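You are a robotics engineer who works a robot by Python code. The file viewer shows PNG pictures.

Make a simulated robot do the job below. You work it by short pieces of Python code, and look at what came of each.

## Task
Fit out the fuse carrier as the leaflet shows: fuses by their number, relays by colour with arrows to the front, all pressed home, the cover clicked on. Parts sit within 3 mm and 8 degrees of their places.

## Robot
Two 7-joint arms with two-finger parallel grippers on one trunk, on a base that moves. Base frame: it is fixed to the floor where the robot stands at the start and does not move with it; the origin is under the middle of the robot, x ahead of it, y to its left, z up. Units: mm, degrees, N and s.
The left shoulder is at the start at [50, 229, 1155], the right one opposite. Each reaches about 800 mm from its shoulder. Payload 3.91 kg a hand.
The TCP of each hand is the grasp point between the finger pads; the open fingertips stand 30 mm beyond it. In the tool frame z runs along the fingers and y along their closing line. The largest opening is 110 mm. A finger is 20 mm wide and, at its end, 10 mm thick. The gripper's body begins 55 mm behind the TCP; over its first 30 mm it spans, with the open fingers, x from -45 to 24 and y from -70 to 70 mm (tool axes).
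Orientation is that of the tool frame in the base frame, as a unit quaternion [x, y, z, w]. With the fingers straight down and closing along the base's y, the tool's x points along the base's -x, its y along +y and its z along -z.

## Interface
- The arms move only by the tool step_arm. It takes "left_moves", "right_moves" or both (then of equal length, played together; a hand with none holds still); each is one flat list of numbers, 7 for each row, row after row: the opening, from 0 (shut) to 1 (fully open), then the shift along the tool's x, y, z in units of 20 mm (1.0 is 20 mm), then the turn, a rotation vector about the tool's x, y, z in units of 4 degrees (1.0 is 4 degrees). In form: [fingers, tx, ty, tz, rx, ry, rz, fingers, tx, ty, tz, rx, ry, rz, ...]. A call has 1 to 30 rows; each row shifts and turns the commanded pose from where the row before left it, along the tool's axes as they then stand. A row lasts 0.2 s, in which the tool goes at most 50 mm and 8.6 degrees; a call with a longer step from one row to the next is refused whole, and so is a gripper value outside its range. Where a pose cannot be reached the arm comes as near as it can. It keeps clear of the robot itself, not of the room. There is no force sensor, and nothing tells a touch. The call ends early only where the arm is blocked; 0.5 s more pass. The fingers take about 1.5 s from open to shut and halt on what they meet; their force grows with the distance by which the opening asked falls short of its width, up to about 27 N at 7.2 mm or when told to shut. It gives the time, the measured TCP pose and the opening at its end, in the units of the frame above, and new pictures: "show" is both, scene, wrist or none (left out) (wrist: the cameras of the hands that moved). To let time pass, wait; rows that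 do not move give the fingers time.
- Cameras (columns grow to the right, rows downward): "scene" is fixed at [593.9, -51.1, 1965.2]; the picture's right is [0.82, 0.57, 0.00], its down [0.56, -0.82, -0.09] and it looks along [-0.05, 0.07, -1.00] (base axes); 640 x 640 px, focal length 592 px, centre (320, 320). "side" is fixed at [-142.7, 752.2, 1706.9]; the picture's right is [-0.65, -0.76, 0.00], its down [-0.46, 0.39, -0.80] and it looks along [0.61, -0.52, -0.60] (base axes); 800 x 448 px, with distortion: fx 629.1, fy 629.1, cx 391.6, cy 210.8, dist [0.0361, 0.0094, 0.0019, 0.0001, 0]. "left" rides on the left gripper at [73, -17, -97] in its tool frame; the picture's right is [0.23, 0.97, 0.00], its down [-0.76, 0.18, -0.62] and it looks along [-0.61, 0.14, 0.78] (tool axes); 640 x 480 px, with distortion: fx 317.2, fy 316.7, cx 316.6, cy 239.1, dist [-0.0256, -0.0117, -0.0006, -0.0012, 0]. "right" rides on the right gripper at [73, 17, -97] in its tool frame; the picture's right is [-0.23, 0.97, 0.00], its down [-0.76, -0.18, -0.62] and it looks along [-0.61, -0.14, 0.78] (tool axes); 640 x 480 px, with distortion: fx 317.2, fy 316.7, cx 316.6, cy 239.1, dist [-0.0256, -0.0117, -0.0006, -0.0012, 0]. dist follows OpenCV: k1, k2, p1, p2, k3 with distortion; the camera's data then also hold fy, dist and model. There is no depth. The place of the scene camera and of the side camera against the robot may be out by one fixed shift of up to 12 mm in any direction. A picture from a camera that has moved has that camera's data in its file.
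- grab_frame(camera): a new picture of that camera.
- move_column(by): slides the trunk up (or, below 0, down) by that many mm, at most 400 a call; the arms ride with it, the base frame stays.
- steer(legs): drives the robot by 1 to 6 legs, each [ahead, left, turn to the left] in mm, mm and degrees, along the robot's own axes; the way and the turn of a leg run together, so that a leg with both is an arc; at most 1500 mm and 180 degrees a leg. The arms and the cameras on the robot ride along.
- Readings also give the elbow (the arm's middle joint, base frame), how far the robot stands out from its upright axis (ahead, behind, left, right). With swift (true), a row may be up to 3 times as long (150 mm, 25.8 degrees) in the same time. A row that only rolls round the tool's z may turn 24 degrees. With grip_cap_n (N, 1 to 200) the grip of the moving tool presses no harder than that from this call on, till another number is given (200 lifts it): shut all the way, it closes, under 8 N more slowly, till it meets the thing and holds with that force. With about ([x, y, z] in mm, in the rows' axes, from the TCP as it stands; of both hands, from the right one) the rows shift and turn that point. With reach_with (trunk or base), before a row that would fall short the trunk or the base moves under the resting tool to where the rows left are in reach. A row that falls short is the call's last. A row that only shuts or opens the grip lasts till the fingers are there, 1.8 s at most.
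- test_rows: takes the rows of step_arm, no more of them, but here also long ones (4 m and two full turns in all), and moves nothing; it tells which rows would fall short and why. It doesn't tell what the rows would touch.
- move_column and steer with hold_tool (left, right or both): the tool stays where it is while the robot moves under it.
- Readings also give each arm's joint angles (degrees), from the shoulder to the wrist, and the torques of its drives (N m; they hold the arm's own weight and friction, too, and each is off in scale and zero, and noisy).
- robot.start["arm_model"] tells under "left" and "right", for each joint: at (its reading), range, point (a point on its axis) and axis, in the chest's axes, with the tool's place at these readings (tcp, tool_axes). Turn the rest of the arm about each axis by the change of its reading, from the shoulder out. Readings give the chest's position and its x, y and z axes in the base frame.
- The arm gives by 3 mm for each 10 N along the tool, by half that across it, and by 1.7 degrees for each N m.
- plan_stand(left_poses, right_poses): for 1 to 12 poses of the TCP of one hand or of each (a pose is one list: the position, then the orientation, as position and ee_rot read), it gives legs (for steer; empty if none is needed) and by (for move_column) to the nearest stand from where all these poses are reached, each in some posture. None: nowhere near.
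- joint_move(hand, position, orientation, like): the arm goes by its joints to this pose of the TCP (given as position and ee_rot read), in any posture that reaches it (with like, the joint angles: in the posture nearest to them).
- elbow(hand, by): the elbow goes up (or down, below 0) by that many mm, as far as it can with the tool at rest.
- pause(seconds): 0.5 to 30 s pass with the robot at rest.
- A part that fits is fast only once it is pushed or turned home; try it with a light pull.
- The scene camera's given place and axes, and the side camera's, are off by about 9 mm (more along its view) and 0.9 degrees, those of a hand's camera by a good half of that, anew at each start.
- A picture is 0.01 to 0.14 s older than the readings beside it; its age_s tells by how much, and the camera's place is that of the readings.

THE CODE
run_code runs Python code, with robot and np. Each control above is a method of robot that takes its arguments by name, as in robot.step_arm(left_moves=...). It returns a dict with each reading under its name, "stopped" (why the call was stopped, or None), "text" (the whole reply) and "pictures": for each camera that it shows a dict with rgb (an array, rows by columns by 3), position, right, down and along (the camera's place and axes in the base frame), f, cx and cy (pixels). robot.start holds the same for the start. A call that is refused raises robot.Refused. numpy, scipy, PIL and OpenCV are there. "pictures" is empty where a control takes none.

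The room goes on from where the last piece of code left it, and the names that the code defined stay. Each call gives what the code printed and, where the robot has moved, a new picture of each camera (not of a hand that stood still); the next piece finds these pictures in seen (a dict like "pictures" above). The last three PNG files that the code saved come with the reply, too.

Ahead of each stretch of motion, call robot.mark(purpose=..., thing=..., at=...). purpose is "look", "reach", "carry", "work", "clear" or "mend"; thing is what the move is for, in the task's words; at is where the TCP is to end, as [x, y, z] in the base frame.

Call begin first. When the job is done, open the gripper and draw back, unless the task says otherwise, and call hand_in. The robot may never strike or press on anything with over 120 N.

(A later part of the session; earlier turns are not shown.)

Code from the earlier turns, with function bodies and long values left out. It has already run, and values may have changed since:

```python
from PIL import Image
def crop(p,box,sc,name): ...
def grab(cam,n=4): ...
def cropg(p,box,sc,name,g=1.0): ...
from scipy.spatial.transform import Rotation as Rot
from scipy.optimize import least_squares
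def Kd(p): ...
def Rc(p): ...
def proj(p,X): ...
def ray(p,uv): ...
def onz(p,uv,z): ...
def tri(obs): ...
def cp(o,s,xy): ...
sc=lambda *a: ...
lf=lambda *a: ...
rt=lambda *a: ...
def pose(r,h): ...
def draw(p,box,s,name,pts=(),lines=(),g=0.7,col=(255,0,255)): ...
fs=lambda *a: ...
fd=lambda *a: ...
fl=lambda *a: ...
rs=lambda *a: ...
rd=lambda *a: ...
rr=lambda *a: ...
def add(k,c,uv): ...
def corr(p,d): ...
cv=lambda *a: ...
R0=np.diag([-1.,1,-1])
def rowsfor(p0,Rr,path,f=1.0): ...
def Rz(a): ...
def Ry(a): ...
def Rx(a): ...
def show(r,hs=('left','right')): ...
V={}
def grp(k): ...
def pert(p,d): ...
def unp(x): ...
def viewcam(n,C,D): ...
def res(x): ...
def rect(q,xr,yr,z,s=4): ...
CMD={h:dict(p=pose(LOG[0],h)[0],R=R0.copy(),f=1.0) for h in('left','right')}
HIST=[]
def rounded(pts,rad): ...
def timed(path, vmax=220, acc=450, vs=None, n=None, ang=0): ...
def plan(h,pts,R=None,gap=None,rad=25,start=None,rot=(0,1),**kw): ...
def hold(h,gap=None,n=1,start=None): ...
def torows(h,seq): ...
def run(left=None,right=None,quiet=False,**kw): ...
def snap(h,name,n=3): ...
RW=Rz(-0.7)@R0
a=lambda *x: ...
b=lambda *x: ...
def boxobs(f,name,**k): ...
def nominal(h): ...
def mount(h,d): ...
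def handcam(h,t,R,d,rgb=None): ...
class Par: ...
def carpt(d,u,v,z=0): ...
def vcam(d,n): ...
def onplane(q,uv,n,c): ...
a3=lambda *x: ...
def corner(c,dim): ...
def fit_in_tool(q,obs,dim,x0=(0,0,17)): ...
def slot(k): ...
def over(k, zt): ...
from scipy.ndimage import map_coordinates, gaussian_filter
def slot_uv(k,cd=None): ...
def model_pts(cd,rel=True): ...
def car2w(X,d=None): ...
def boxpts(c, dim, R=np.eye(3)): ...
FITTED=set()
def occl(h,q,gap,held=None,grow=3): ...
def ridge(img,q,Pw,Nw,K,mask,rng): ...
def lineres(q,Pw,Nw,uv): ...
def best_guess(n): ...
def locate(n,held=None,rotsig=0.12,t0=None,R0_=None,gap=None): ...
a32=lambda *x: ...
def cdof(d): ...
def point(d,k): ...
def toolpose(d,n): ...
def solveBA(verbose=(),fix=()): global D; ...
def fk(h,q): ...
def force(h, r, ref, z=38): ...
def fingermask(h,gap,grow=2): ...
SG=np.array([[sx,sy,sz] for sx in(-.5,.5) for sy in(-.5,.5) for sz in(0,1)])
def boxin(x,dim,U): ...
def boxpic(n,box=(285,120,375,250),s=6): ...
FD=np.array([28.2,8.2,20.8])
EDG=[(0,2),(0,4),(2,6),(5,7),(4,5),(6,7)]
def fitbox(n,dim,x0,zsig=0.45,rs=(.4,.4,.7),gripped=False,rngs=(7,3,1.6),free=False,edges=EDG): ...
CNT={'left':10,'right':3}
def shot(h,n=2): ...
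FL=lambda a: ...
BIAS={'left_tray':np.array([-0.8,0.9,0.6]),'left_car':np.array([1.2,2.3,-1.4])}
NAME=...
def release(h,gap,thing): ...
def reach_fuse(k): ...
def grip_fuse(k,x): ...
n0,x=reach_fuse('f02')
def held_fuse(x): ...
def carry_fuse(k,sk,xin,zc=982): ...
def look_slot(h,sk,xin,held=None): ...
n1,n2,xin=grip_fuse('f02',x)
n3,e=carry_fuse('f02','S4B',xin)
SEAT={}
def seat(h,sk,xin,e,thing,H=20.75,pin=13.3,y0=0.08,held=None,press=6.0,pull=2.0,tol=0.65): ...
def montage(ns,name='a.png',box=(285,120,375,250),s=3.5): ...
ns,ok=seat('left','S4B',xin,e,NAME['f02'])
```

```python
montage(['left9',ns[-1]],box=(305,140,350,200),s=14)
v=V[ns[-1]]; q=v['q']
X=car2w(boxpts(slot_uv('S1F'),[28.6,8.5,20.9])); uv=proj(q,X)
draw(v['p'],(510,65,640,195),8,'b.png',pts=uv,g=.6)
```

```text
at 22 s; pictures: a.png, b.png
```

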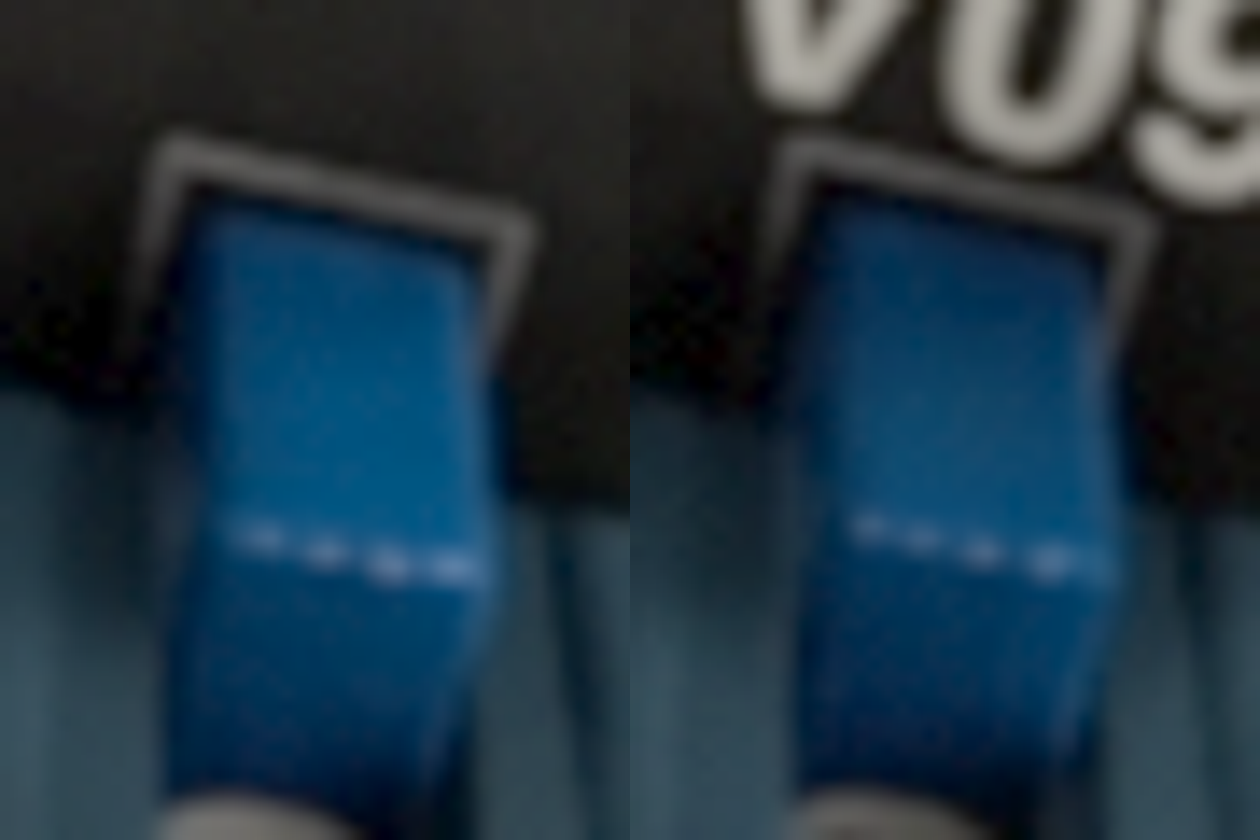

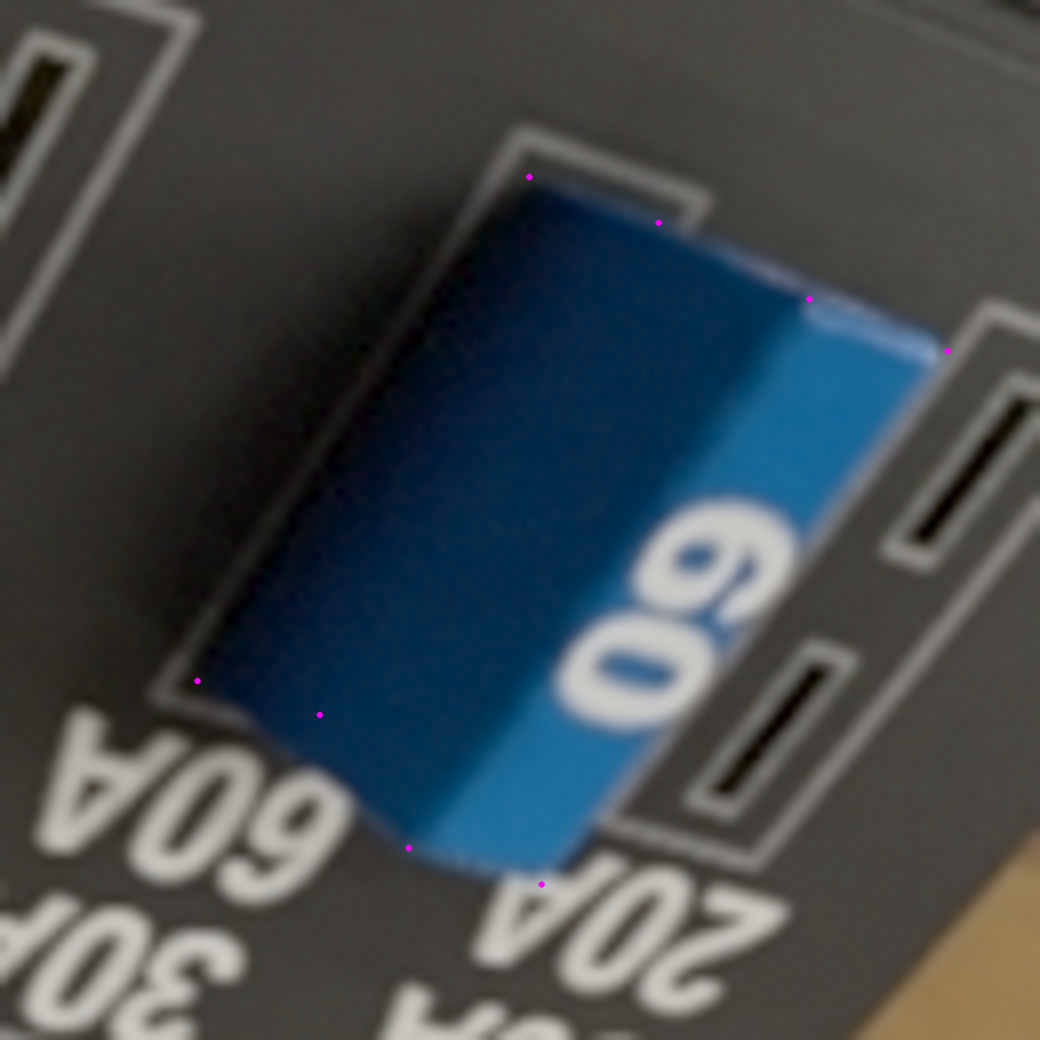

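```python
BD={'left':[(np.array([520,128.]),np.array([0.6,2.3,-2.0])),(np.array([574,33.]),np.array([-0.1,-0.5,-0.6])),(np.array([541,373.]),np.array([-0.8,0.5,0.7])),(np.array([661,321.]),np.array([0.3,1.7,0.1]))],
    'right':[(np.array([532,-333.]),np.array([0.4,-1.6,0.0]))]}
def bias(h,p):
    w=np.array([1/(np.linalg.norm(p[:2]-a)**2+15**2)**1.5 for a,b in BD[h]]); return (w[:,None]*np.array([b for a,b in BD[h]])).sum(0)/w.sum()
def reach_fuse(k):
    h='left'; T=point(D,k); hv=T+[0,0,36]-bias(h,T); c=CMD[h]['p']
    robot.mark(purpose='reach',thing=NAME[k],at=FL(T+[0,0,17]))
    r=run(left=plan(h,[[c[0],c[1],975],[hv[0],hv[1],975],hv],rad=[(22,50),(70,48)],vs=((12,90),(8,45))))
    n=shot(h); t,R=best_guess(n); e=R.T@(T-t); print('expected',e)
    x=fitbox(n,FD,e); b=T-R@x[:3]-CMD[h]['p']; print('actual-cmd',b); BD[h].append((T[:2],b))
    assert np.abs(x[:2]).max()<4.5 and np.abs(x[:2]-e[:2]).max()<2.8
    return n,x
def carry_fuse(k,sk,xin,zc=982):
    h='left'; c=CMD[h]['p']; home=xin[2]+20.85
    hv=slot(sk)-RW@np.array([xin[0],0.05,0])+[0,0,home+13.3+5]-bias(h,slot(sk))
    robot.mark(purpose='carry',thing=NAME[k],at=FL(slot(sk)+[0,0,home]))
    r=run(left=plan(h,[[c[0],c[1],zc],[hv[0],hv[1],zc],hv],rad=[(62,50),(40,16)],vs=((15,90),(8,40))))
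    n,e=look_slot(h,sk,xin); BD[h].append((slot(sk)[:2],V[n]['tool'][0]-CMD[h]['p'])); return n,e
def seat(h,sk,xin,e,thing,H=20.85,pin=13.3,y0=0.05,held=None,press=6.0,pull=2.0,tol=0.7,slope=0.456):
    home=xin[2]+H; tgt=np.array([xin[0],y0]); ns=[]
    R=CMD[h]['R']; n=h+str(CNT[h]-1)
    if np.abs(e[:2]-tgt).max()>1.0 or e[2]>home+pin+8:
        d=R@np.r_[e[:2]-tgt,max(0,e[2]-(home+pin+2.0))]
        run(**{h:plan(h,[CMD[h]['p']+d],n=2)}); n,e=look_slot(h,sk,xin,held)
    ns.append(n); ref=V[n]['r']
    bz=V[n]['tool'][0][2]-CMD[h]['p'][2]
    robot.mark(purpose='work',thing=thing,at=FL(slot(sk)+[0,0,home]))
    err=e[:2]-tgt; c=CMD[h]['p']; lat=R@np.r_[err,0]; zhome=D['zc'][0]+home-bz
    if np.abs(err).max()>tol or e[2]>home+pin+3.5:
        run(**{h:plan(h,[c+lat+[0,0,-0.8],c+lat+[0,0,-(e[2]-(home+pin-5))]],rad=0.5,n=3)}); n,e=look_slot(h,sk,xin,held); ns.append(n)
        print('   F',force(h,V[n]['r'],ref))
        if e[2]>home+pin-1.8: print('NOT ENTERED'); return ns,False
        c=CMD[h]['p']; seq=plan(h,[[c[0],c[1],zhome-press]],n=3)
    else:
        seq=plan(h,[c+lat+[0,0,-1],np.r_[(c+lat)[:2],zhome-press]],rad=0.5,n=5)
    run(**{h:seq}); n,e1=look_slot(h,sk,xin,held); ns.append(n); F1=force(h,V[n]['r'],ref)
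    g=e1[2]-home+(e1[0]-xin[0])/slope; print('   pressed F',F1,'depth left %.2f, along the sight line %.2f'%(e1[2]-home,g))
    if e1[2]>home+1.7 or g>1.5: print('NOT HOME'); return ns,False
    c=CMD[h]['p']; zact=V[n]['tool'][0][2]
    run(**{h:plan(h,[[c[0],c[1],zact-bz+pull]],n=2)}); n,e2=look_slot(h,sk,xin,held); ns.append(n); F2=force(h,V[n]['r'],ref)
    print('   pulled F',F2,'rise %.2f'%(e2[2]-e1[2]))
    ok=e2[2]-e1[2]<0.4
    SEAT[sk]=dict(e1=e1,e2=e2,F1=F1,F2=F2,ok=ok,xin=xin)
    if ok: FITTED.add(sk)
    return ns,ok
LAST=NAME['f02']
def do_fuse(k,sk):
    global LAST,xin,ns,e
    release('left',22,LAST)
    n0,x=reach_fuse(k); n1,n2,xin=grip_fuse(k,x); LAST=NAME[k]
    n3,e=carry_fuse(k,sk,xin)
    ns,ok=seat('left',sk,xin,e,NAME[k]); print('OK' if ok else 'FAILED')
    box=(290,130,370,240)
    Image.fromarray(np.hstack([boxpic(n,box,3.2) for n in(n0,n2)]+[draw(V[n]['p'],box,3.2,None,g=.6) for n in dict.fromkeys([n3]+ns)])).save('a.png')
    return ok
do_fuse('f11','S0F')
```

```text
t=25.9 n=13 left cmd [601.25 371.86 914.81] err [-0.25 -1.06 -1.01] rot [-0.12 -0.11 -0.1 ] gap 22.0 T [9.67, 1.24, 5.56, 0.81, -0.06, -0.07, -0.09] 
expected [ 0.59  2.12 34.68]
left18 box [ 0.5   1.99 34.53 -0.11 -0.06  0.67]  n 44 rms 0.42
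actual-cmd [-0.07 -1.1  -0.98]
t=26.8 n=2 left cmd [600.67 373.75 897.28] err [ 1.93  0.25 -0.08] rot [-0.   -0.11  0.01] gap 22.0 T [9.96, 1.05, 5.8, 0.62, -0.07, 0.0, -0.09] 
left19 box [ 0.33 -1.78 17.45 -0.09 -0.04  1.61]  n 46 rms 0.50
expected [ 1.07 -2.19 18.05] actual-cmd [ 0.43  0.73 -0.52]
t=27.3 n=1 left cmd [600.67 373.75 897.28] err [ 0.53 -1.35 -0.08] rot [-0.23 -0.11  0.01] gap 8.1 T [9.55, 2.59, 5.68, 0.43, -0.11, 0.06, -0.13] 
left20 box [ 0.6   0.22 17.45 -0.   -0.01 -0.13]  n 18 rms 0.32
t=30.0 n=11 left cmd [521.32 159.42 951.18] err [ 0.08 -0.32  0.72] rot [-0.23 -0.11  0.13] gap 8.0 T [11.37, 0.01, 4.92, 0.48, 0.08, 0.03, -0.16] 
left21 pts 327 rms px 0.21 vs readings [-0.54 -0.49 -0.62  0.19 -0.02 -0.07] | vs cmd [-0.39 -0.18 -0.37]
   slot in tool [-0.16  2.37 58.18] yaw [ 0.09 -0.18 -0.01]
t=30.7 n=2 left cmd [522.11 161.73 946.6 ] err [ 0.49 -0.73 -0.9 ] rot [-0.23  0.    0.13] gap 8.0 T [10.45, -0.55, 4.64, 0.28, -0.07, -0.06, -0.13] 
left22 pts 313 rms px 0.22 vs readings [-0.52  0.09 -0.1   0.15 -0.04 -0.07] | vs cmd [ 0.06 -0.15 -0.55]
   slot in tool [ 1.    0.06 53.4 ] yaw [ 0.05 -0.15  0.  ]
t=31.9 n=5 left cmd [521.71 161.75 925.49] err [-0.41  0.05  5.41] rot [-0.   -0.34 -0.22] gap 8.0 T [6.07, 0.69, 1.01, -1.18, -0.6, -0.39, -0.22] 
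left23 pts 280 rms px 0.22 vs readings [ 0.4  -0.47 -0.17  0.12 -0.01  0.09] | vs cmd [-0.31 -0.09  6.02]
   slot in tool [ 0.33 -0.06 38.87] yaw [ 0.14 -0.35 -0.07]
   pressed F [  2.74  -0.73 -17.62] depth left 0.57, along the sight line -0.00
t=32.6 n=2 left cmd [521.71 161.75 934.06] err [-0.21  0.15 -3.06] rot [-0.12 -0.11 -0.22] gap 8.0 T [12.5, 1.41, 6.21, -0.01, -0.23, 0.39, -0.16] 
left24 pts 280 rms px 0.22 vs readings [ 0.11 -0.68  0.45  0.09 -0.03  0.07] | vs cmd [-0.12  0.   -2.46]
   slot in tool [ 0.35 -0.06 38.97] yaw [ 0.01 -0.1  -0.07]
   pulled F [0.59 2.53 6.94] rise 0.10
OK
at 33 s; pictures: scene, left, side, a.png
```

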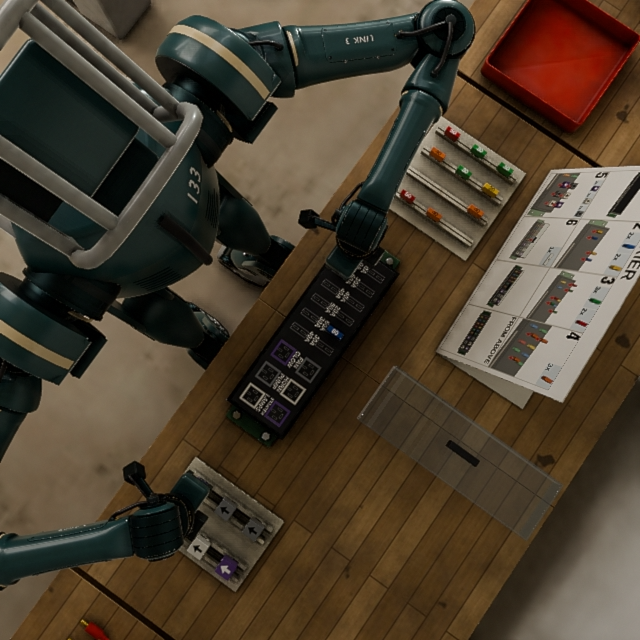

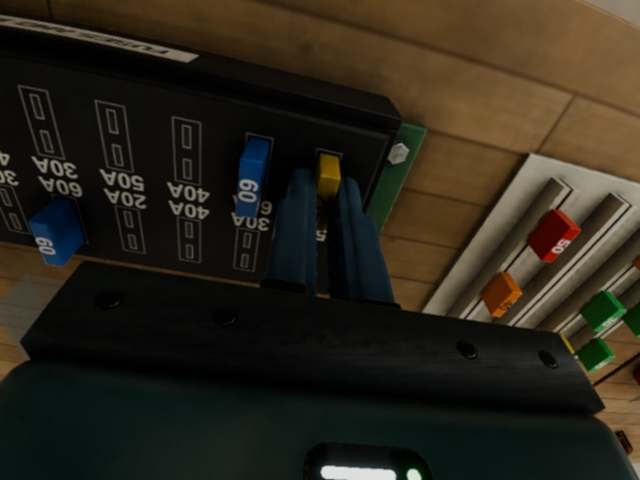

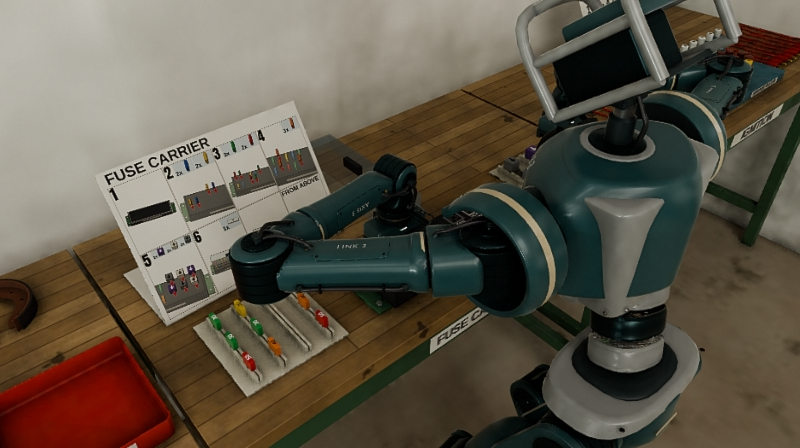

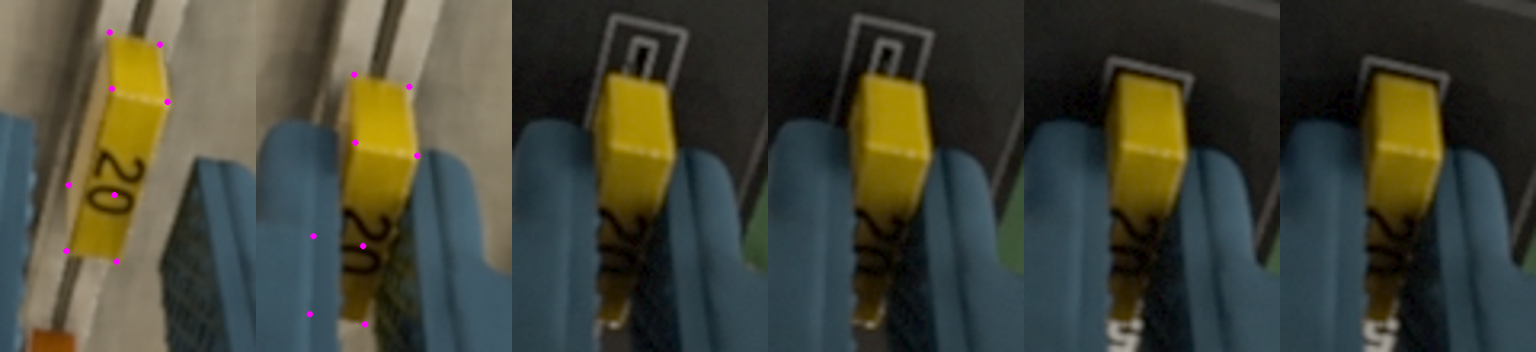

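```python
def bias(h,p): return {'left':np.array([0,0.5,0.0]) if p[1]>250 else np.array([-0.2,0.0,-0.6]),'right':np.array([0.4,-1.2,0.])}[h]
def pick_fuse(k):
    h='left'; T=point(D,k); g=T+[0,0,17]-bias(h,T); c=CMD[h]['p']
    robot.mark(purpose='reach',thing=NAME[k],at=FL(T+[0,0,17]))
    r=run(left=plan(h,[[c[0],c[1],975],[g[0],g[1],975],g],rad=[(22,50),(70,48)],vs=((12,90),(16,60))))
    n=shot(h); t,R=best_guess(n); e=R.T@(T-t); x=fitbox(n,FD,np.r_[e[:2],0.6*e[2]+0.4*17+0.2]); print('expected',e,'actual-cmd',T-R@x[:3]-CMD[h]['p'])
    assert np.abs(x[:2]).max()<4 and np.abs(x[:2]-e[:2]).max()<2.8
    if abs(x[1])>2.3: run(left=plan(h,[CMD[h]['p']+R@[0,x[1]*0.8,0]],n=1))
    r=run(left=hold(h,gap=0)); n2=shot(h)
    x2=fitbox(n2,FD,np.r_[x[0],0,x[2]+0.2],gripped=True,rngs=(3,1.6),zsig=0.15)
    assert 6.5<r['left_finger_gap']<10
    return n,n2,x2
def do_fuse(k,sk):
    global LAST,xin,ns,e
    release('left',22,LAST)
    n0,n2,xin=pick_fuse(k); LAST=NAME[k]
    n3,e=carry_fuse(k,sk,xin)
    ns,ok=seat('left',sk,xin,e,NAME[k]); print('OK' if ok else 'FAILED')
    box=(290,130,370,240)
    Image.fromarray(np.hstack([boxpic(n,box,3.2) for n in(n0,n2)]+[draw(V[n]['p'],box,3.2,None,g=.6) for n in dict.fromkeys([n3]+ns)])).save(k+'.png')
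    return ok
do_fuse('f22','S3B')
```

```text
t=36.1 n=12 left cmd [660.98 421.46 896.3 ] err [ 0.12 -0.86  1.  ] rot [-0.11  0.   -0.22] gap 22.1 T [11.11, 2.14, 5.74, 0.32, -0.09, -0.06, -0.19] 
left25 box [-0.15 -0.74 17.19 -0.16  0.01  1.57]  n 46 rms 0.47
expected [ 0.22  0.31 18.01] actual-cmd [-0.15  1.27  0.19]
t=36.9 n=1 left cmd [660.98 421.46 896.3 ] err [-0.08 -0.66  0.8 ] rot [-0.11  0.   -0.22] gap 7.8 T [11.76, 1.16, 5.9, 0.25, -0.02, 0.01, -0.13] 
left26 box [-0.36  0.34 17.38 -0.04  0.   -0.06]  n 18 rms 0.23
t=40.2 n=14 left cmd [574.14  64.84 949.77] err [ 0.46 -0.14 -0.37] rot [-0.12 -0.11 -0.22] gap 7.8 T [13.08, -0.6, 5.51, 0.08, -0.03, -0.1, -0.18] 
left27 pts 358 rms px 0.24 vs readings [-1.28 -0.4  -0.4   0.05 -0.04  0.04] | vs cmd [-0.67  0.27 -0.04]
   slot in tool [-0.66 -0.14 57.1 ] yaw [-0.08 -0.18 -0.08]
t=41.0 n=3 left cmd [574.44  64.65 939.21] err [0.56 0.15 2.09] rot [-0.23  0.12 -0.1 ] gap 7.8 T [12.48, 0.98, 4.4, -0.01, -0.4, 0.2, -0.13] 
left28 pts 348 rms px 0.25 vs readings [-0.88  0.01 -1.26  0.01 -0.09  0.01] | vs cmd [-0.83  0.47  1.28]
   slot in tool [-0.7  -0.03 47.85] yaw [-0.23  0.01 -0.09]
   F [ 1.33  1.7  -2.99]
t=41.8 n=3 left cmd [574.44  64.65 924.91] err [-0.44  0.35  7.89] rot [-0.34 -0.11 -0.1 ] gap 7.8 T [8.9, -0.37, 1.53, -1.15, -0.81, -0.22, -0.15] 
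left29 pts 336 rms px 0.26 vs readings [ 0.06 -0.09 -0.89  0.03 -0.06  0.03] | vs cmd [-0.97  0.35  6.67]
   slot in tool [-0.73  0.03 38.95] yaw [-0.2  -0.15 -0.06]
   pressed F [  3.26  -0.48 -15.15] depth left 0.71, along the sight line -0.10
t=42.4 n=2 left cmd [574.44  64.65 933.62] err [-0.44  0.35 -0.72] rot [-0.23  0.12 -0.1 ] gap 7.8 T [15.79, 1.14, 6.88, 0.2, -0.19, 0.44, -0.21] 
left30 pts 335 rms px 0.26 vs readings [ 0.07 -0.09 -0.88  0.02 -0.15  0.03] | vs cmd [-0.9  0.3 -2. ]
   slot in tool [-0.72  0.03 38.99] yaw [-0.12 -0.06 -0.07]
   pulled F [0.51 2.83 6.89] rise 0.04
OK
at 42 s; pictures: scene, left, side, f22.png
```

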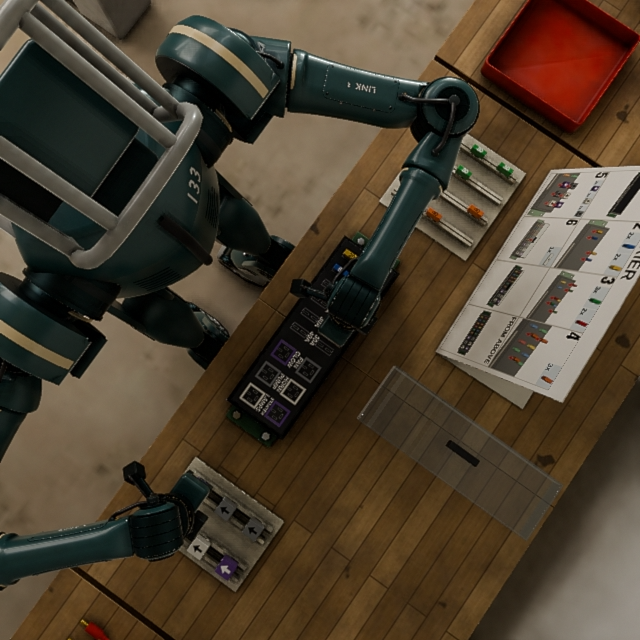

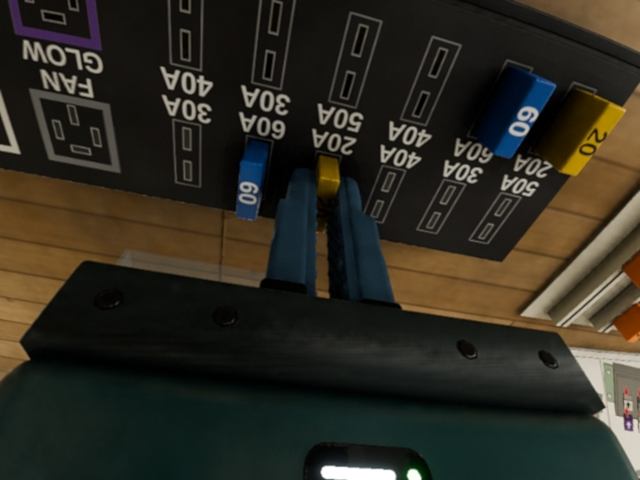

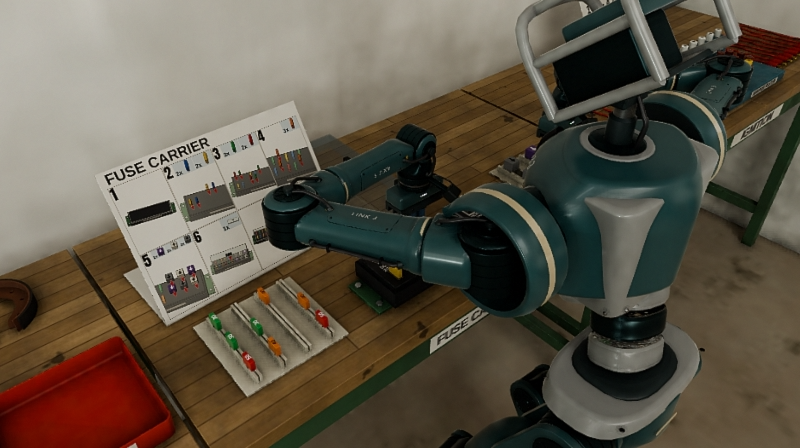

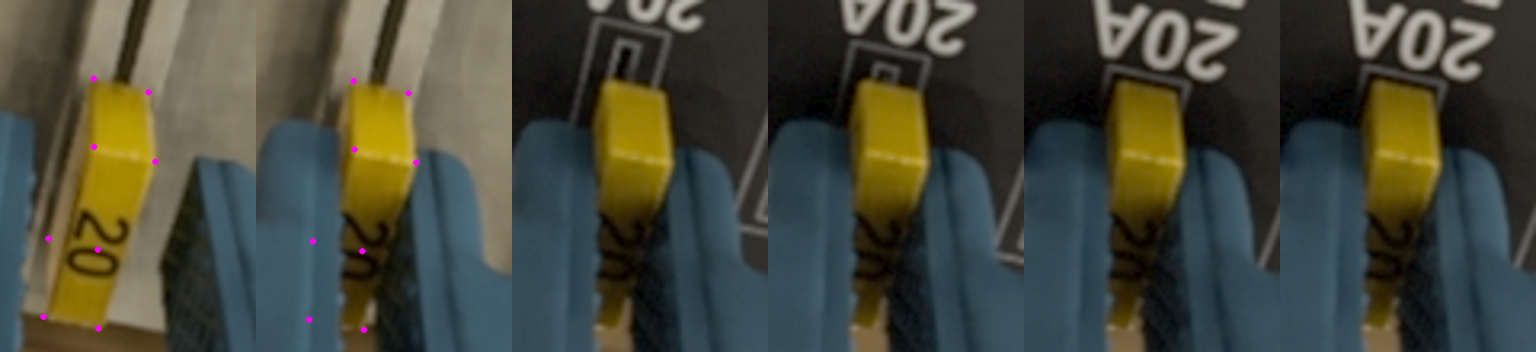

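```python
def pick_fuse(k):
    h='left'; T=point(D,k); g=T+[0,0,16.5]-bias(h,T); c=CMD[h]['p']
    robot.mark(purpose='reach',thing=NAME[k],at=FL(T+[0,0,17]))
    r=run(left=plan(h,[[c[0],c[1],975],[g[0],g[1],975],g],rad=[(22,50),(70,48)],vs=((12,90),(16,60))))
    n=shot(h); t,R=best_guess(n); e=R.T@(T-t); x=fitbox(n,FD,np.r_[e[:2],0.6*e[2]+0.4*16.5+0.4]); print('expected',e,'actual-cmd',T-R@x[:3]-CMD[h]['p'])
    assert np.abs(x[:2]).max()<4 and np.abs(x[:2]-e[:2]).max()<2.8
    if abs(x[1])>2.3: run(left=plan(h,[CMD[h]['p']+R@[0,x[1]*0.8,0]],n=1))
    r=run(left=hold(h,gap=0)); n2=shot(h)
    x2=fitbox(n2,FD,np.r_[x[0],0,x[2]+0.4],gripped=True,rngs=(3,1.6),zsig=0.15)
    assert 6.5<r['left_finger_gap']<10
    return n,n2,x2
do_fuse('f21','S1B') and do_fuse('f31','S4F')
```

```text
t=47.0 n=14 left cmd [601.29 422.49 895.8 ] err [-0.99 -1.49 -0.7 ] rot [-0.23  0.12 -0.1 ] gap 21.6 T [9.46, 2.14, 5.8, 0.12, -0.02, -0.02, -0.18] 
left31 box [-1.4   1.22 16.49  0.06  0.02 -0.54]  n 41 rms 0.50
expected [-0.82  1.04 16.01] actual-cmd [-1.38 -0.66 -0.  ]
t=47.7 n=1 left cmd [601.29 422.49 895.8 ] err [-0.29 -1.79 -1.2 ] rot [-0.23  0.12 -0.1 ] gap 7.7 T [9.3, 1.34, 5.79, 0.39, 0.01, 0.0, -0.11] 
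left32 box [-1.31  0.   16.89  0.07 -0.02  0.01]  n 18 rms 0.45
t=50.5 n=12 left cmd [573.98 128.95 949.28] err [-0.98  2.15 -1.08] rot [ 0.   0.  -0.1] gap 7.7 T [12.3, -0.58, 5.32, 0.1, -0.09, -0.05, -0.17] 
left33 pts 206 rms px 0.25 vs readings [ 0.14 -0.6  -0.67  0.09 -0.04 -0.01] | vs cmd [-1.18  1.97 -2.39]
   slot in tool [-2.22 -1.99 54.26] yaw [ 0.09 -0.1  -0.13]
t=51.3 n=2 left cmd [574.87 126.9  948.07] err [-0.27  0.6  -1.07] rot [ 0.   0.  -0.1] gap 7.7 T [12.39, -0.19, 5.48, 0.24, 0.02, -0.04, -0.17] 
left34 pts 211 rms px 0.25 vs readings [-0.22  0.2  -0.71  0.05 -0.07 -0.09] | vs cmd [-0.45  1.54 -1.42]
   slot in tool [-0.61  0.45 54.01] yaw [ 0.11 -0.06 -0.11]
t=52.2 n=3 left cmd [574.17 127.31 940.1 ] err [0.03 1.29 0.9 ] rot [-0.   -0.11 -0.1 ] gap 7.7 T [11.91, -1.49, 4.99, 0.47, 0.08, -0.4, -0.14] 
left35 pts 200 rms px 0.27 vs readings [-0.38 -0.42 -1.08  0.09 -0.03  0.01] | vs cmd [-0.36  1.35 -0.65]
   slot in tool [-1.12  0.14 46.82] yaw [ 0.25 -0.19 -0.08]
   F [-0.06 -1.83 -2.15]
t=53.1 n=3 left cmd [574.17 127.31 925.8 ] err [-0.77  1.69  4.9 ] rot [ 0.34 -0.12 -0.1 ] gap 7.7 T [8.25, -2.13, 2.93, 0.6, 0.2, -1.05, -0.19] 
left36 pts 193 rms px 0.27 vs readings [ 0.91 -0.87 -0.53  0.03 -0.06  0.05] | vs cmd [-0.36  1.22  3.89]
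   slot in tool [-1.15  0.19 37.05] yaw [ 0.44 -0.2  -0.05]
   pressed F [ -0.06  -4.69 -11.95] depth left -0.69, along the sight line -0.35
t=53.7 n=2 left cmd [574.17 127.31 933.1 ] err [-0.57  1.79 -2.4 ] rot [ 0.23  0.23 -0.22] gap 7.7 T [14.52, -0.36, 7.91, 1.14, 0.21, -0.5, -0.21] 
left37 pts 193 rms px 0.28 vs readings [ 0.25 -1.03 -0.76  0.06 -0.06  0.07] | vs cmd [-0.14  1.31 -3.38]
   slot in tool [-1.12  0.15 37.08] yaw [ 0.34  0.11 -0.1 ]
   pulled F [-0.52 -2.    7.33] rise 0.03
OK
t=57.4 n=13 left cmd [601.91 472.49 895.8 ] err [-0.71 -0.39 -1.2 ] rot [-0.11  0.   -0.1 ] gap 22.0 T [8.95, 2.91, 5.69, 0.47, -0.07, -0.04, -0.13] 
left38 box [-0.54 -1.27 15.84  0.03  0.01 -0.49]  n 43 rms 0.59
expected [-0.96 -0.76 14.96] actual-cmd [-0.53  1.79 -0.66]
t=58.2 n=1 left cmd [601.91 472.49 895.8 ] err [ 0.09 -0.19 -0.6 ] rot [-0.12 -0.11 -0.1 ] gap 8.2 T [8.21, 1.83, 5.37, 0.12, -0.16, 0.05, -0.1] 
left39 box [-0.49 -0.08 16.24  0.11 -0.03  0.01]  n 18 rms 0.36
t=61.9 n=16 left cmd [519.45  33.46 948.63] err [-2.35 -2.76  1.27] rot [-0.11  0.   -0.1 ] gap 8.2 T [12.96, 0.2, 5.33, 0.11, -0.07, -0.03, -0.17] 
left40 pts 367 rms px 0.25 vs readings [ 0.32 -0.38 -0.68  0.05 -0.09 -0.02] | vs cmd [-2.38 -2.35  0.57]
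   slot in tool [-2.57  2.41 56.56] yaw [ 0.02 -0.06 -0.05]
t=62.7 n=2 left cmd [521.56  35.79 944.46] err [-1.26 -2.49  0.84] rot [-0.11  0.   -0.1 ] gap 8.2 T [12.35, -0.83, 5.27, 0.12, 0.03, -0.04, -0.15] 
left41 pts 362 rms px 0.25 vs readings [ 0.02  0.03 -0.89  0.07 -0.07  0.02] | vs cmd [-0.36 -1.25  0.16]
   slot in tool [ 1.56 -1.09 51.98] yaw [ 0.03 -0.11 -0.05]
t=63.6 n=3 left cmd [519.51  34.68 937.87] err [-0.41 -1.08  2.63] rot [-0.46  0.   -0.1 ] gap 8.2 T [11.56, 0.76, 4.16, -0.26, -0.08, 0.36, -0.18] 
left42 pts 345 rms px 0.25 vs readings [ 0.14 -0.15 -1.48  0.07 -0.05  0.01] | vs cmd [-0.2  -0.91  0.96]
   slot in tool [-0.39 -0.05 46.2 ] yaw [-0.27 -0.05 -0.13]
   F [ 0.9   1.89 -3.15]
t=64.4 n=3 left cmd [519.51  34.68 923.57] err [ 0.59 -0.88  6.93] rot [-0.35 -0.23 -0.22] gap 8.2 T [7.09, -0.87, 0.11, -0.15, -0.11, -0.14, -0.17] 
left43 pts 322 rms px 0.26 vs readings [-0.42 -1.08 -0.91  0.05 -0.04  0.03] | vs cmd [-0.42 -1.    6.19]
   slot in tool [-0.47 -0.01 37.12] yaw [-0.26 -0.28 -0.06]
   pressed F [  0.24  -0.7  -18.85] depth left 0.03, along the sight line 0.06
t=65.1 n=2 left cmd [519.51  34.68 931.59] err [ 0.69 -0.68 -1.09] rot [-0.46  0.   -0.22] gap 8.2 T [12.97, 1.34, 5.11, 1.16, 0.26, 0.78, -0.14] 
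left44 pts 325 rms px 0.27 vs readings [-0.62 -0.63 -0.47  0.02 -0.07  0.1 ] | vs cmd [-0.32 -0.88 -1.79]
   slot in tool [-0.47 -0.05 37.16] yaw [-0.38 -0.12 -0.08]
   pulled F [-0.76  4.14  3.05] rise 0.04
OK
at 65 s; pictures: scene, left, side, f21.png, f31.png
```

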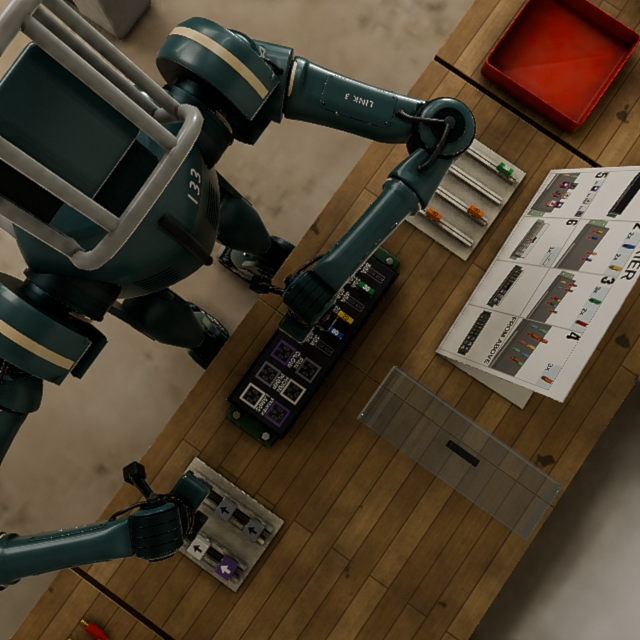

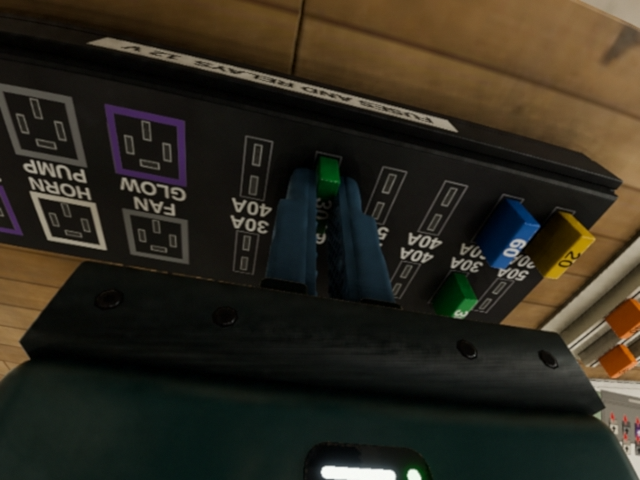

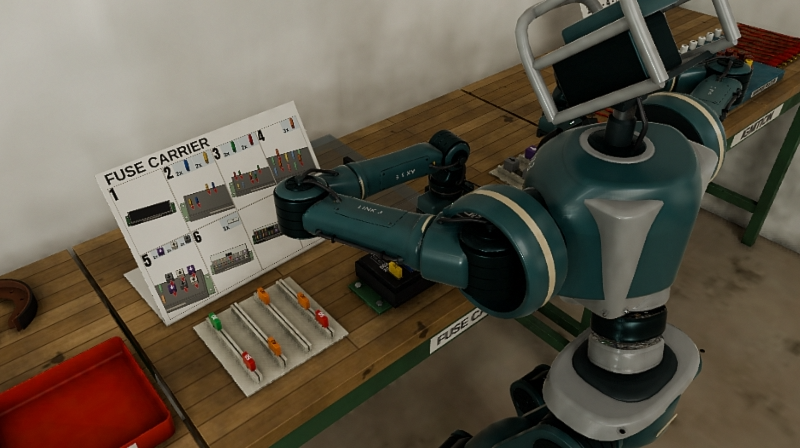

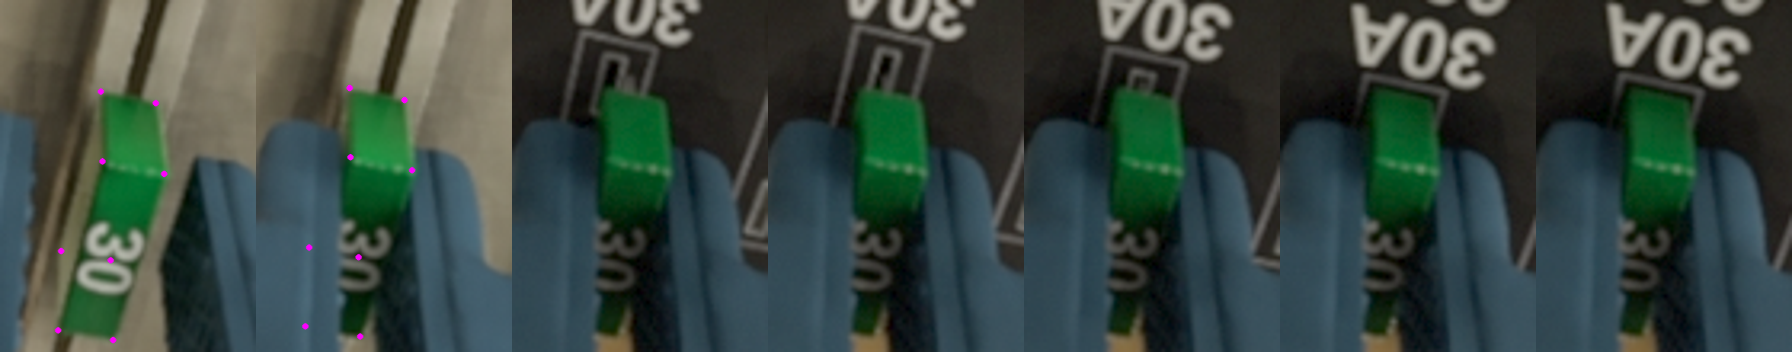

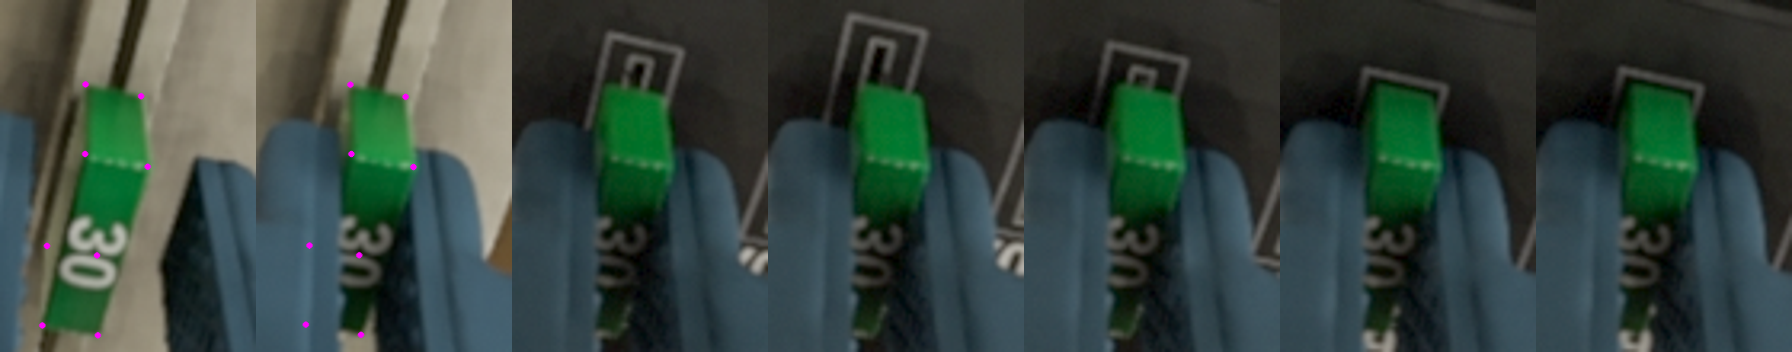

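```python
def drift(h,b):   # how the arm's offset was seen to settle in the move after a long one
    return np.array([0.5,0.1,-0.15])+np.array([0.45,0.8,0.55])*b-b if h=='left' else -0.35*(b-bias(h,np.zeros(3)))
def seat(h,sk,xin,e,thing,H=20.85,pin=13.3,y0=0.05,held=None,press=6.8,pull=2.1,tol=0.7,slope=0.456):
    home=xin[2]+H; tgt=np.array([xin[0],y0]); ns=[]
    R=CMD[h]['R']; n=h+str(CNT[h]-1); dr=drift(h,V[n]['tool'][0]-CMD[h]['p'])
    if np.abs(e[:2]-tgt).max()>1.0 or e[2]>home+pin+8:
        d=R@np.r_[e[:2]-tgt,max(0,e[2]-(home+pin+2.0))]-dr; dr=np.zeros(3)
        run(**{h:plan(h,[CMD[h]['p']+d],n=2)}); n,e=look_slot(h,sk,xin,held)
    ns.append(n); ref=V[n]['r']
    bz=V[n]['tool'][0][2]-CMD[h]['p'][2]+dr[2]
    robot.mark(purpose='work',thing=thing,at=FL(slot(sk)+[0,0,home]))
    err=e[:2]-tgt; c=CMD[h]['p']; lat=R@np.r_[err,0]-0.5*dr*[1,1,0]; zhome=D['zc'][0]+home-bz
    if np.abs(err).max()>tol or e[2]>home+pin+3.5:
        run(**{h:plan(h,[c+lat+[0,0,-0.8],c+lat+[0,0,-(e[2]-(home+pin-5))]],rad=0.5,n=3)}); n,e=look_slot(h,sk,xin,held); ns.append(n)
        print('   F',force(h,V[n]['r'],ref))
        if e[2]>home+pin-1.8: print('NOT ENTERED'); return ns,False
        c=CMD[h]['p']; seq=plan(h,[[c[0],c[1],zhome-press]],n=3)
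    else:
        seq=plan(h,[c+lat+[0,0,-1],np.r_[(c+lat)[:2],zhome-press]],rad=0.5,n=5)
    run(**{h:seq}); n,e1=look_slot(h,sk,xin,held); ns.append(n); F1=force(h,V[n]['r'],ref)
    g=e1[2]-home+(e1[0]-xin[0])/slope; print('   pressed F',F1,'depth left %.2f, along the sight line %.2f'%(e1[2]-home,g))
    if e1[2]>home+1.7 or g>1.5: print('NOT HOME'); return ns,False
    c=CMD[h]['p']; zact=V[n]['tool'][0][2]
    run(**{h:plan(h,[[c[0],c[1],zact-bz+pull]],n=2)}); n,e2=look_slot(h,sk,xin,held); ns.append(n); F2=force(h,V[n]['r'],ref)
    print('   pulled F',F2,'rise %.2f'%(e2[2]-e1[2]))
    ok=e2[2]-e1[2]<0.4
    SEAT[sk]=dict(e1=e1,e2=e2,F1=F1,F2=F2,ok=ok,xin=xin)
    if ok: FITTED.add(sk)
    return ns,ok
do_fuse('f32','S5B') and do_fuse('f00','S3F')
```

```text
t=69.4 n=16 left cmd [661.35 471.84 895.8 ] err [ 0.75 -0.04 -0.4 ] rot [-0.   -0.11  0.01] gap 21.8 T [10.92, 0.89, 5.75, -0.07, 0.02, -0.06, -0.16] 
left45 box [-1.67 -0.32 16.51  0.05  0.01 -0.57]  n 42 rms 0.56
expected [-0.1  -0.12 15.9 ] actual-cmd [-1.7   0.82  0.  ]
t=69.9 n=1 left cmd [661.35 471.84 895.8 ] err [-0.05 -0.14 -0.4 ] rot [-0.   -0.11  0.01] gap 7.7 T [11.6, 1.39, 5.64, -0.04, -0.01, 0.0, -0.13] 
left46 box [-1.16  0.01 16.91  0.06 -0.01  0.01]  n 18 rms 0.35
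t=73.6 n=16 left cmd [572.56   0.75 949.3 ] err [-0.86 -1.25 -0.6 ] rot [-0.   -0.11  0.01] gap 7.6 T [13.92, -0.06, 5.9, 0.4, -0.04, -0.07, -0.15] 
left47 pts 294 rms px 0.26 vs readings [ 0.25 -1.35 -0.34  0.14 -0.07 -0.03] | vs cmd [-0.59 -0.79 -0.73]
   slot in tool [-1.34  0.7  55.93] yaw [ 0.15 -0.21  0.01]
t=74.5 n=3 left cmd [572.34   1.27 939.42] err [ 0.06 -0.77  0.08] rot [-0.   -0.34  0.01] gap 7.6 T [12.35, -0.51, 4.9, 0.77, 0.18, -0.18, -0.08] 
left48 pts 281 rms px 0.29 vs readings [ 0.34 -0.86 -0.19  0.11 -0.01 -0.02] | vs cmd [-0.24 -0.65  0.09]
   slot in tool [-1.15  0.06 46.88] yaw [ 0.14 -0.33  0.01]
   F [-1.04 -0.55 -3.58]
t=75.2 n=3 left cmd [572.34   1.27 924.15] err [ 0.86 -1.27  7.35] rot [-0.   -0.34  0.01] gap 7.6 T [8.85, -1.23, 1.76, -0.24, -0.13, -0.4, -0.19] 
left49 pts 269 rms px 0.29 vs readings [-0.42 -0.68 -1.43  0.   -0.03  0.04] | vs cmd [-0.13 -0.63  5.4 ]
   slot in tool [-1.08  0.1  36.92] yaw [ 0.1  -0.36  0.01]
   pressed F [  0.39  -1.82 -15.15] depth left -0.84, along the sight line -0.67
t=76.0 n=2 left cmd [572.34   1.27 932.21] err [ 0.86 -1.17 -0.71] rot [-0.   -0.11  0.01] gap 7.6 T [14.68, 0.47, 6.52, 1.29, 0.49, 0.52, -0.18] 
left50 pts 269 rms px 0.29 vs readings [-0.41 -0.61 -1.33  0.01 -0.09 -0.02] | vs cmd [-0.07 -0.5  -2.62]
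   slot in tool [-1.07  0.05 36.95] yaw [-0.02 -0.28 -0.  ]
   pulled F [-2.42  2.65  4.5 ] rise 0.03
OK
t=79.6 n=13 left cmd [540.47 323.09 895.8 ] err [ 2.03  0.21 -2.4 ] rot [0.   0.   0.01] gap 21.9 T [8.16, 1.1, 5.04, 0.85, -0.04, -0.09, -0.17] 
left51 box [ 0.68 -0.23 15.17  0.11  0.03 -0.52]  n 41 rms 0.51
expected [ 1.49  0.14 13.8 ] actual-cmd [ 0.67  0.71 -1.33]
t=80.4 n=1 left cmd [540.47 323.09 895.8 ] err [ 2.03  0.21 -2.3 ] rot [ 0.   0.  -0.1] gap 7.9 T [8.19, 1.33, 4.94, 0.95, -0.01, -0.02, -0.13] 
left52 box [ 0.66 -0.01 15.57  0.03 -0.    0.02]  n 18 rms 0.19
t=83.3 n=12 left cmd [520.99  65.49 947.96] err [ 1.91  1.11 -0.36] rot [ 0.   0.  -0.1] gap 7.9 T [12.25, 0.12, 5.37, 0.32, -0.02, -0.04, -0.15] 
left53 pts 223 rms px 0.24 vs readings [-0.17 -0.17 -0.97  0.05 -0.06  0.05] | vs cmd [ 1.59  1.13 -1.42]
   slot in tool [ 2.52 -1.21 53.89] yaw [ 0.12 -0.09 -0.02]
t=84.1 n=2 left cmd [519.5   64.38 945.29] err [ 0.7   0.02 -0.39] rot [-0.   -0.11 -0.1 ] gap 7.9 T [12.1, 0.08, 5.17, 0.56, 0.0, -0.07, -0.17] 
left54 pts 221 rms px 0.25 vs readings [-0.17 -0.42 -0.9   0.05 -0.03  0.03] | vs cmd [ 0.72 -0.19 -1.12]
   slot in tool [ 0.26  1.25 51.54] yaw [ 0.13 -0.17 -0.05]
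t=85.0 n=3 left cmd [519.92  65.57 938.48] err [ 0.98 -1.67  1.82] rot [ 0.23 -0.12  0.01] gap 7.9 T [11.31, -1.21, 4.69, 0.21, -0.01, -0.36, -0.16] 
left55 pts 211 rms px 0.26 vs readings [ 0.11 -0.67 -0.49  0.01 -0.03 -0.01] | vs cmd [ 0.67 -0.31  0.78]
   slot in tool [ 0.56  0.07 46.61] yaw [ 0.26 -0.13  0.  ]
   F [-0.03 -1.55 -2.89]
t=85.9 n=3 left cmd [519.92  65.57 923.38] err [ 1.68 -0.47  7.82] rot [-0.12 -0.11  0.01] gap 7.9 T [6.13, -0.37, 0.17, 0.23, -0.15, -0.38, -0.2] 
left56 pts 196 rms px 0.27 vs readings [-0.47 -0.66 -0.75  0.03 -0.09  0.01] | vs cmd [ 0.82 -0.08  7.11]
   slot in tool [ 0.73  0.05 37.84] yaw [-0.01 -0.18 -0.01]
   pressed F [  0.29  -1.63 -20.23] depth left 1.43, along the sight line 1.56
NOT HOME
FAILED
at 86 s; pictures: scene, left, side, f32.png, f00.png
```

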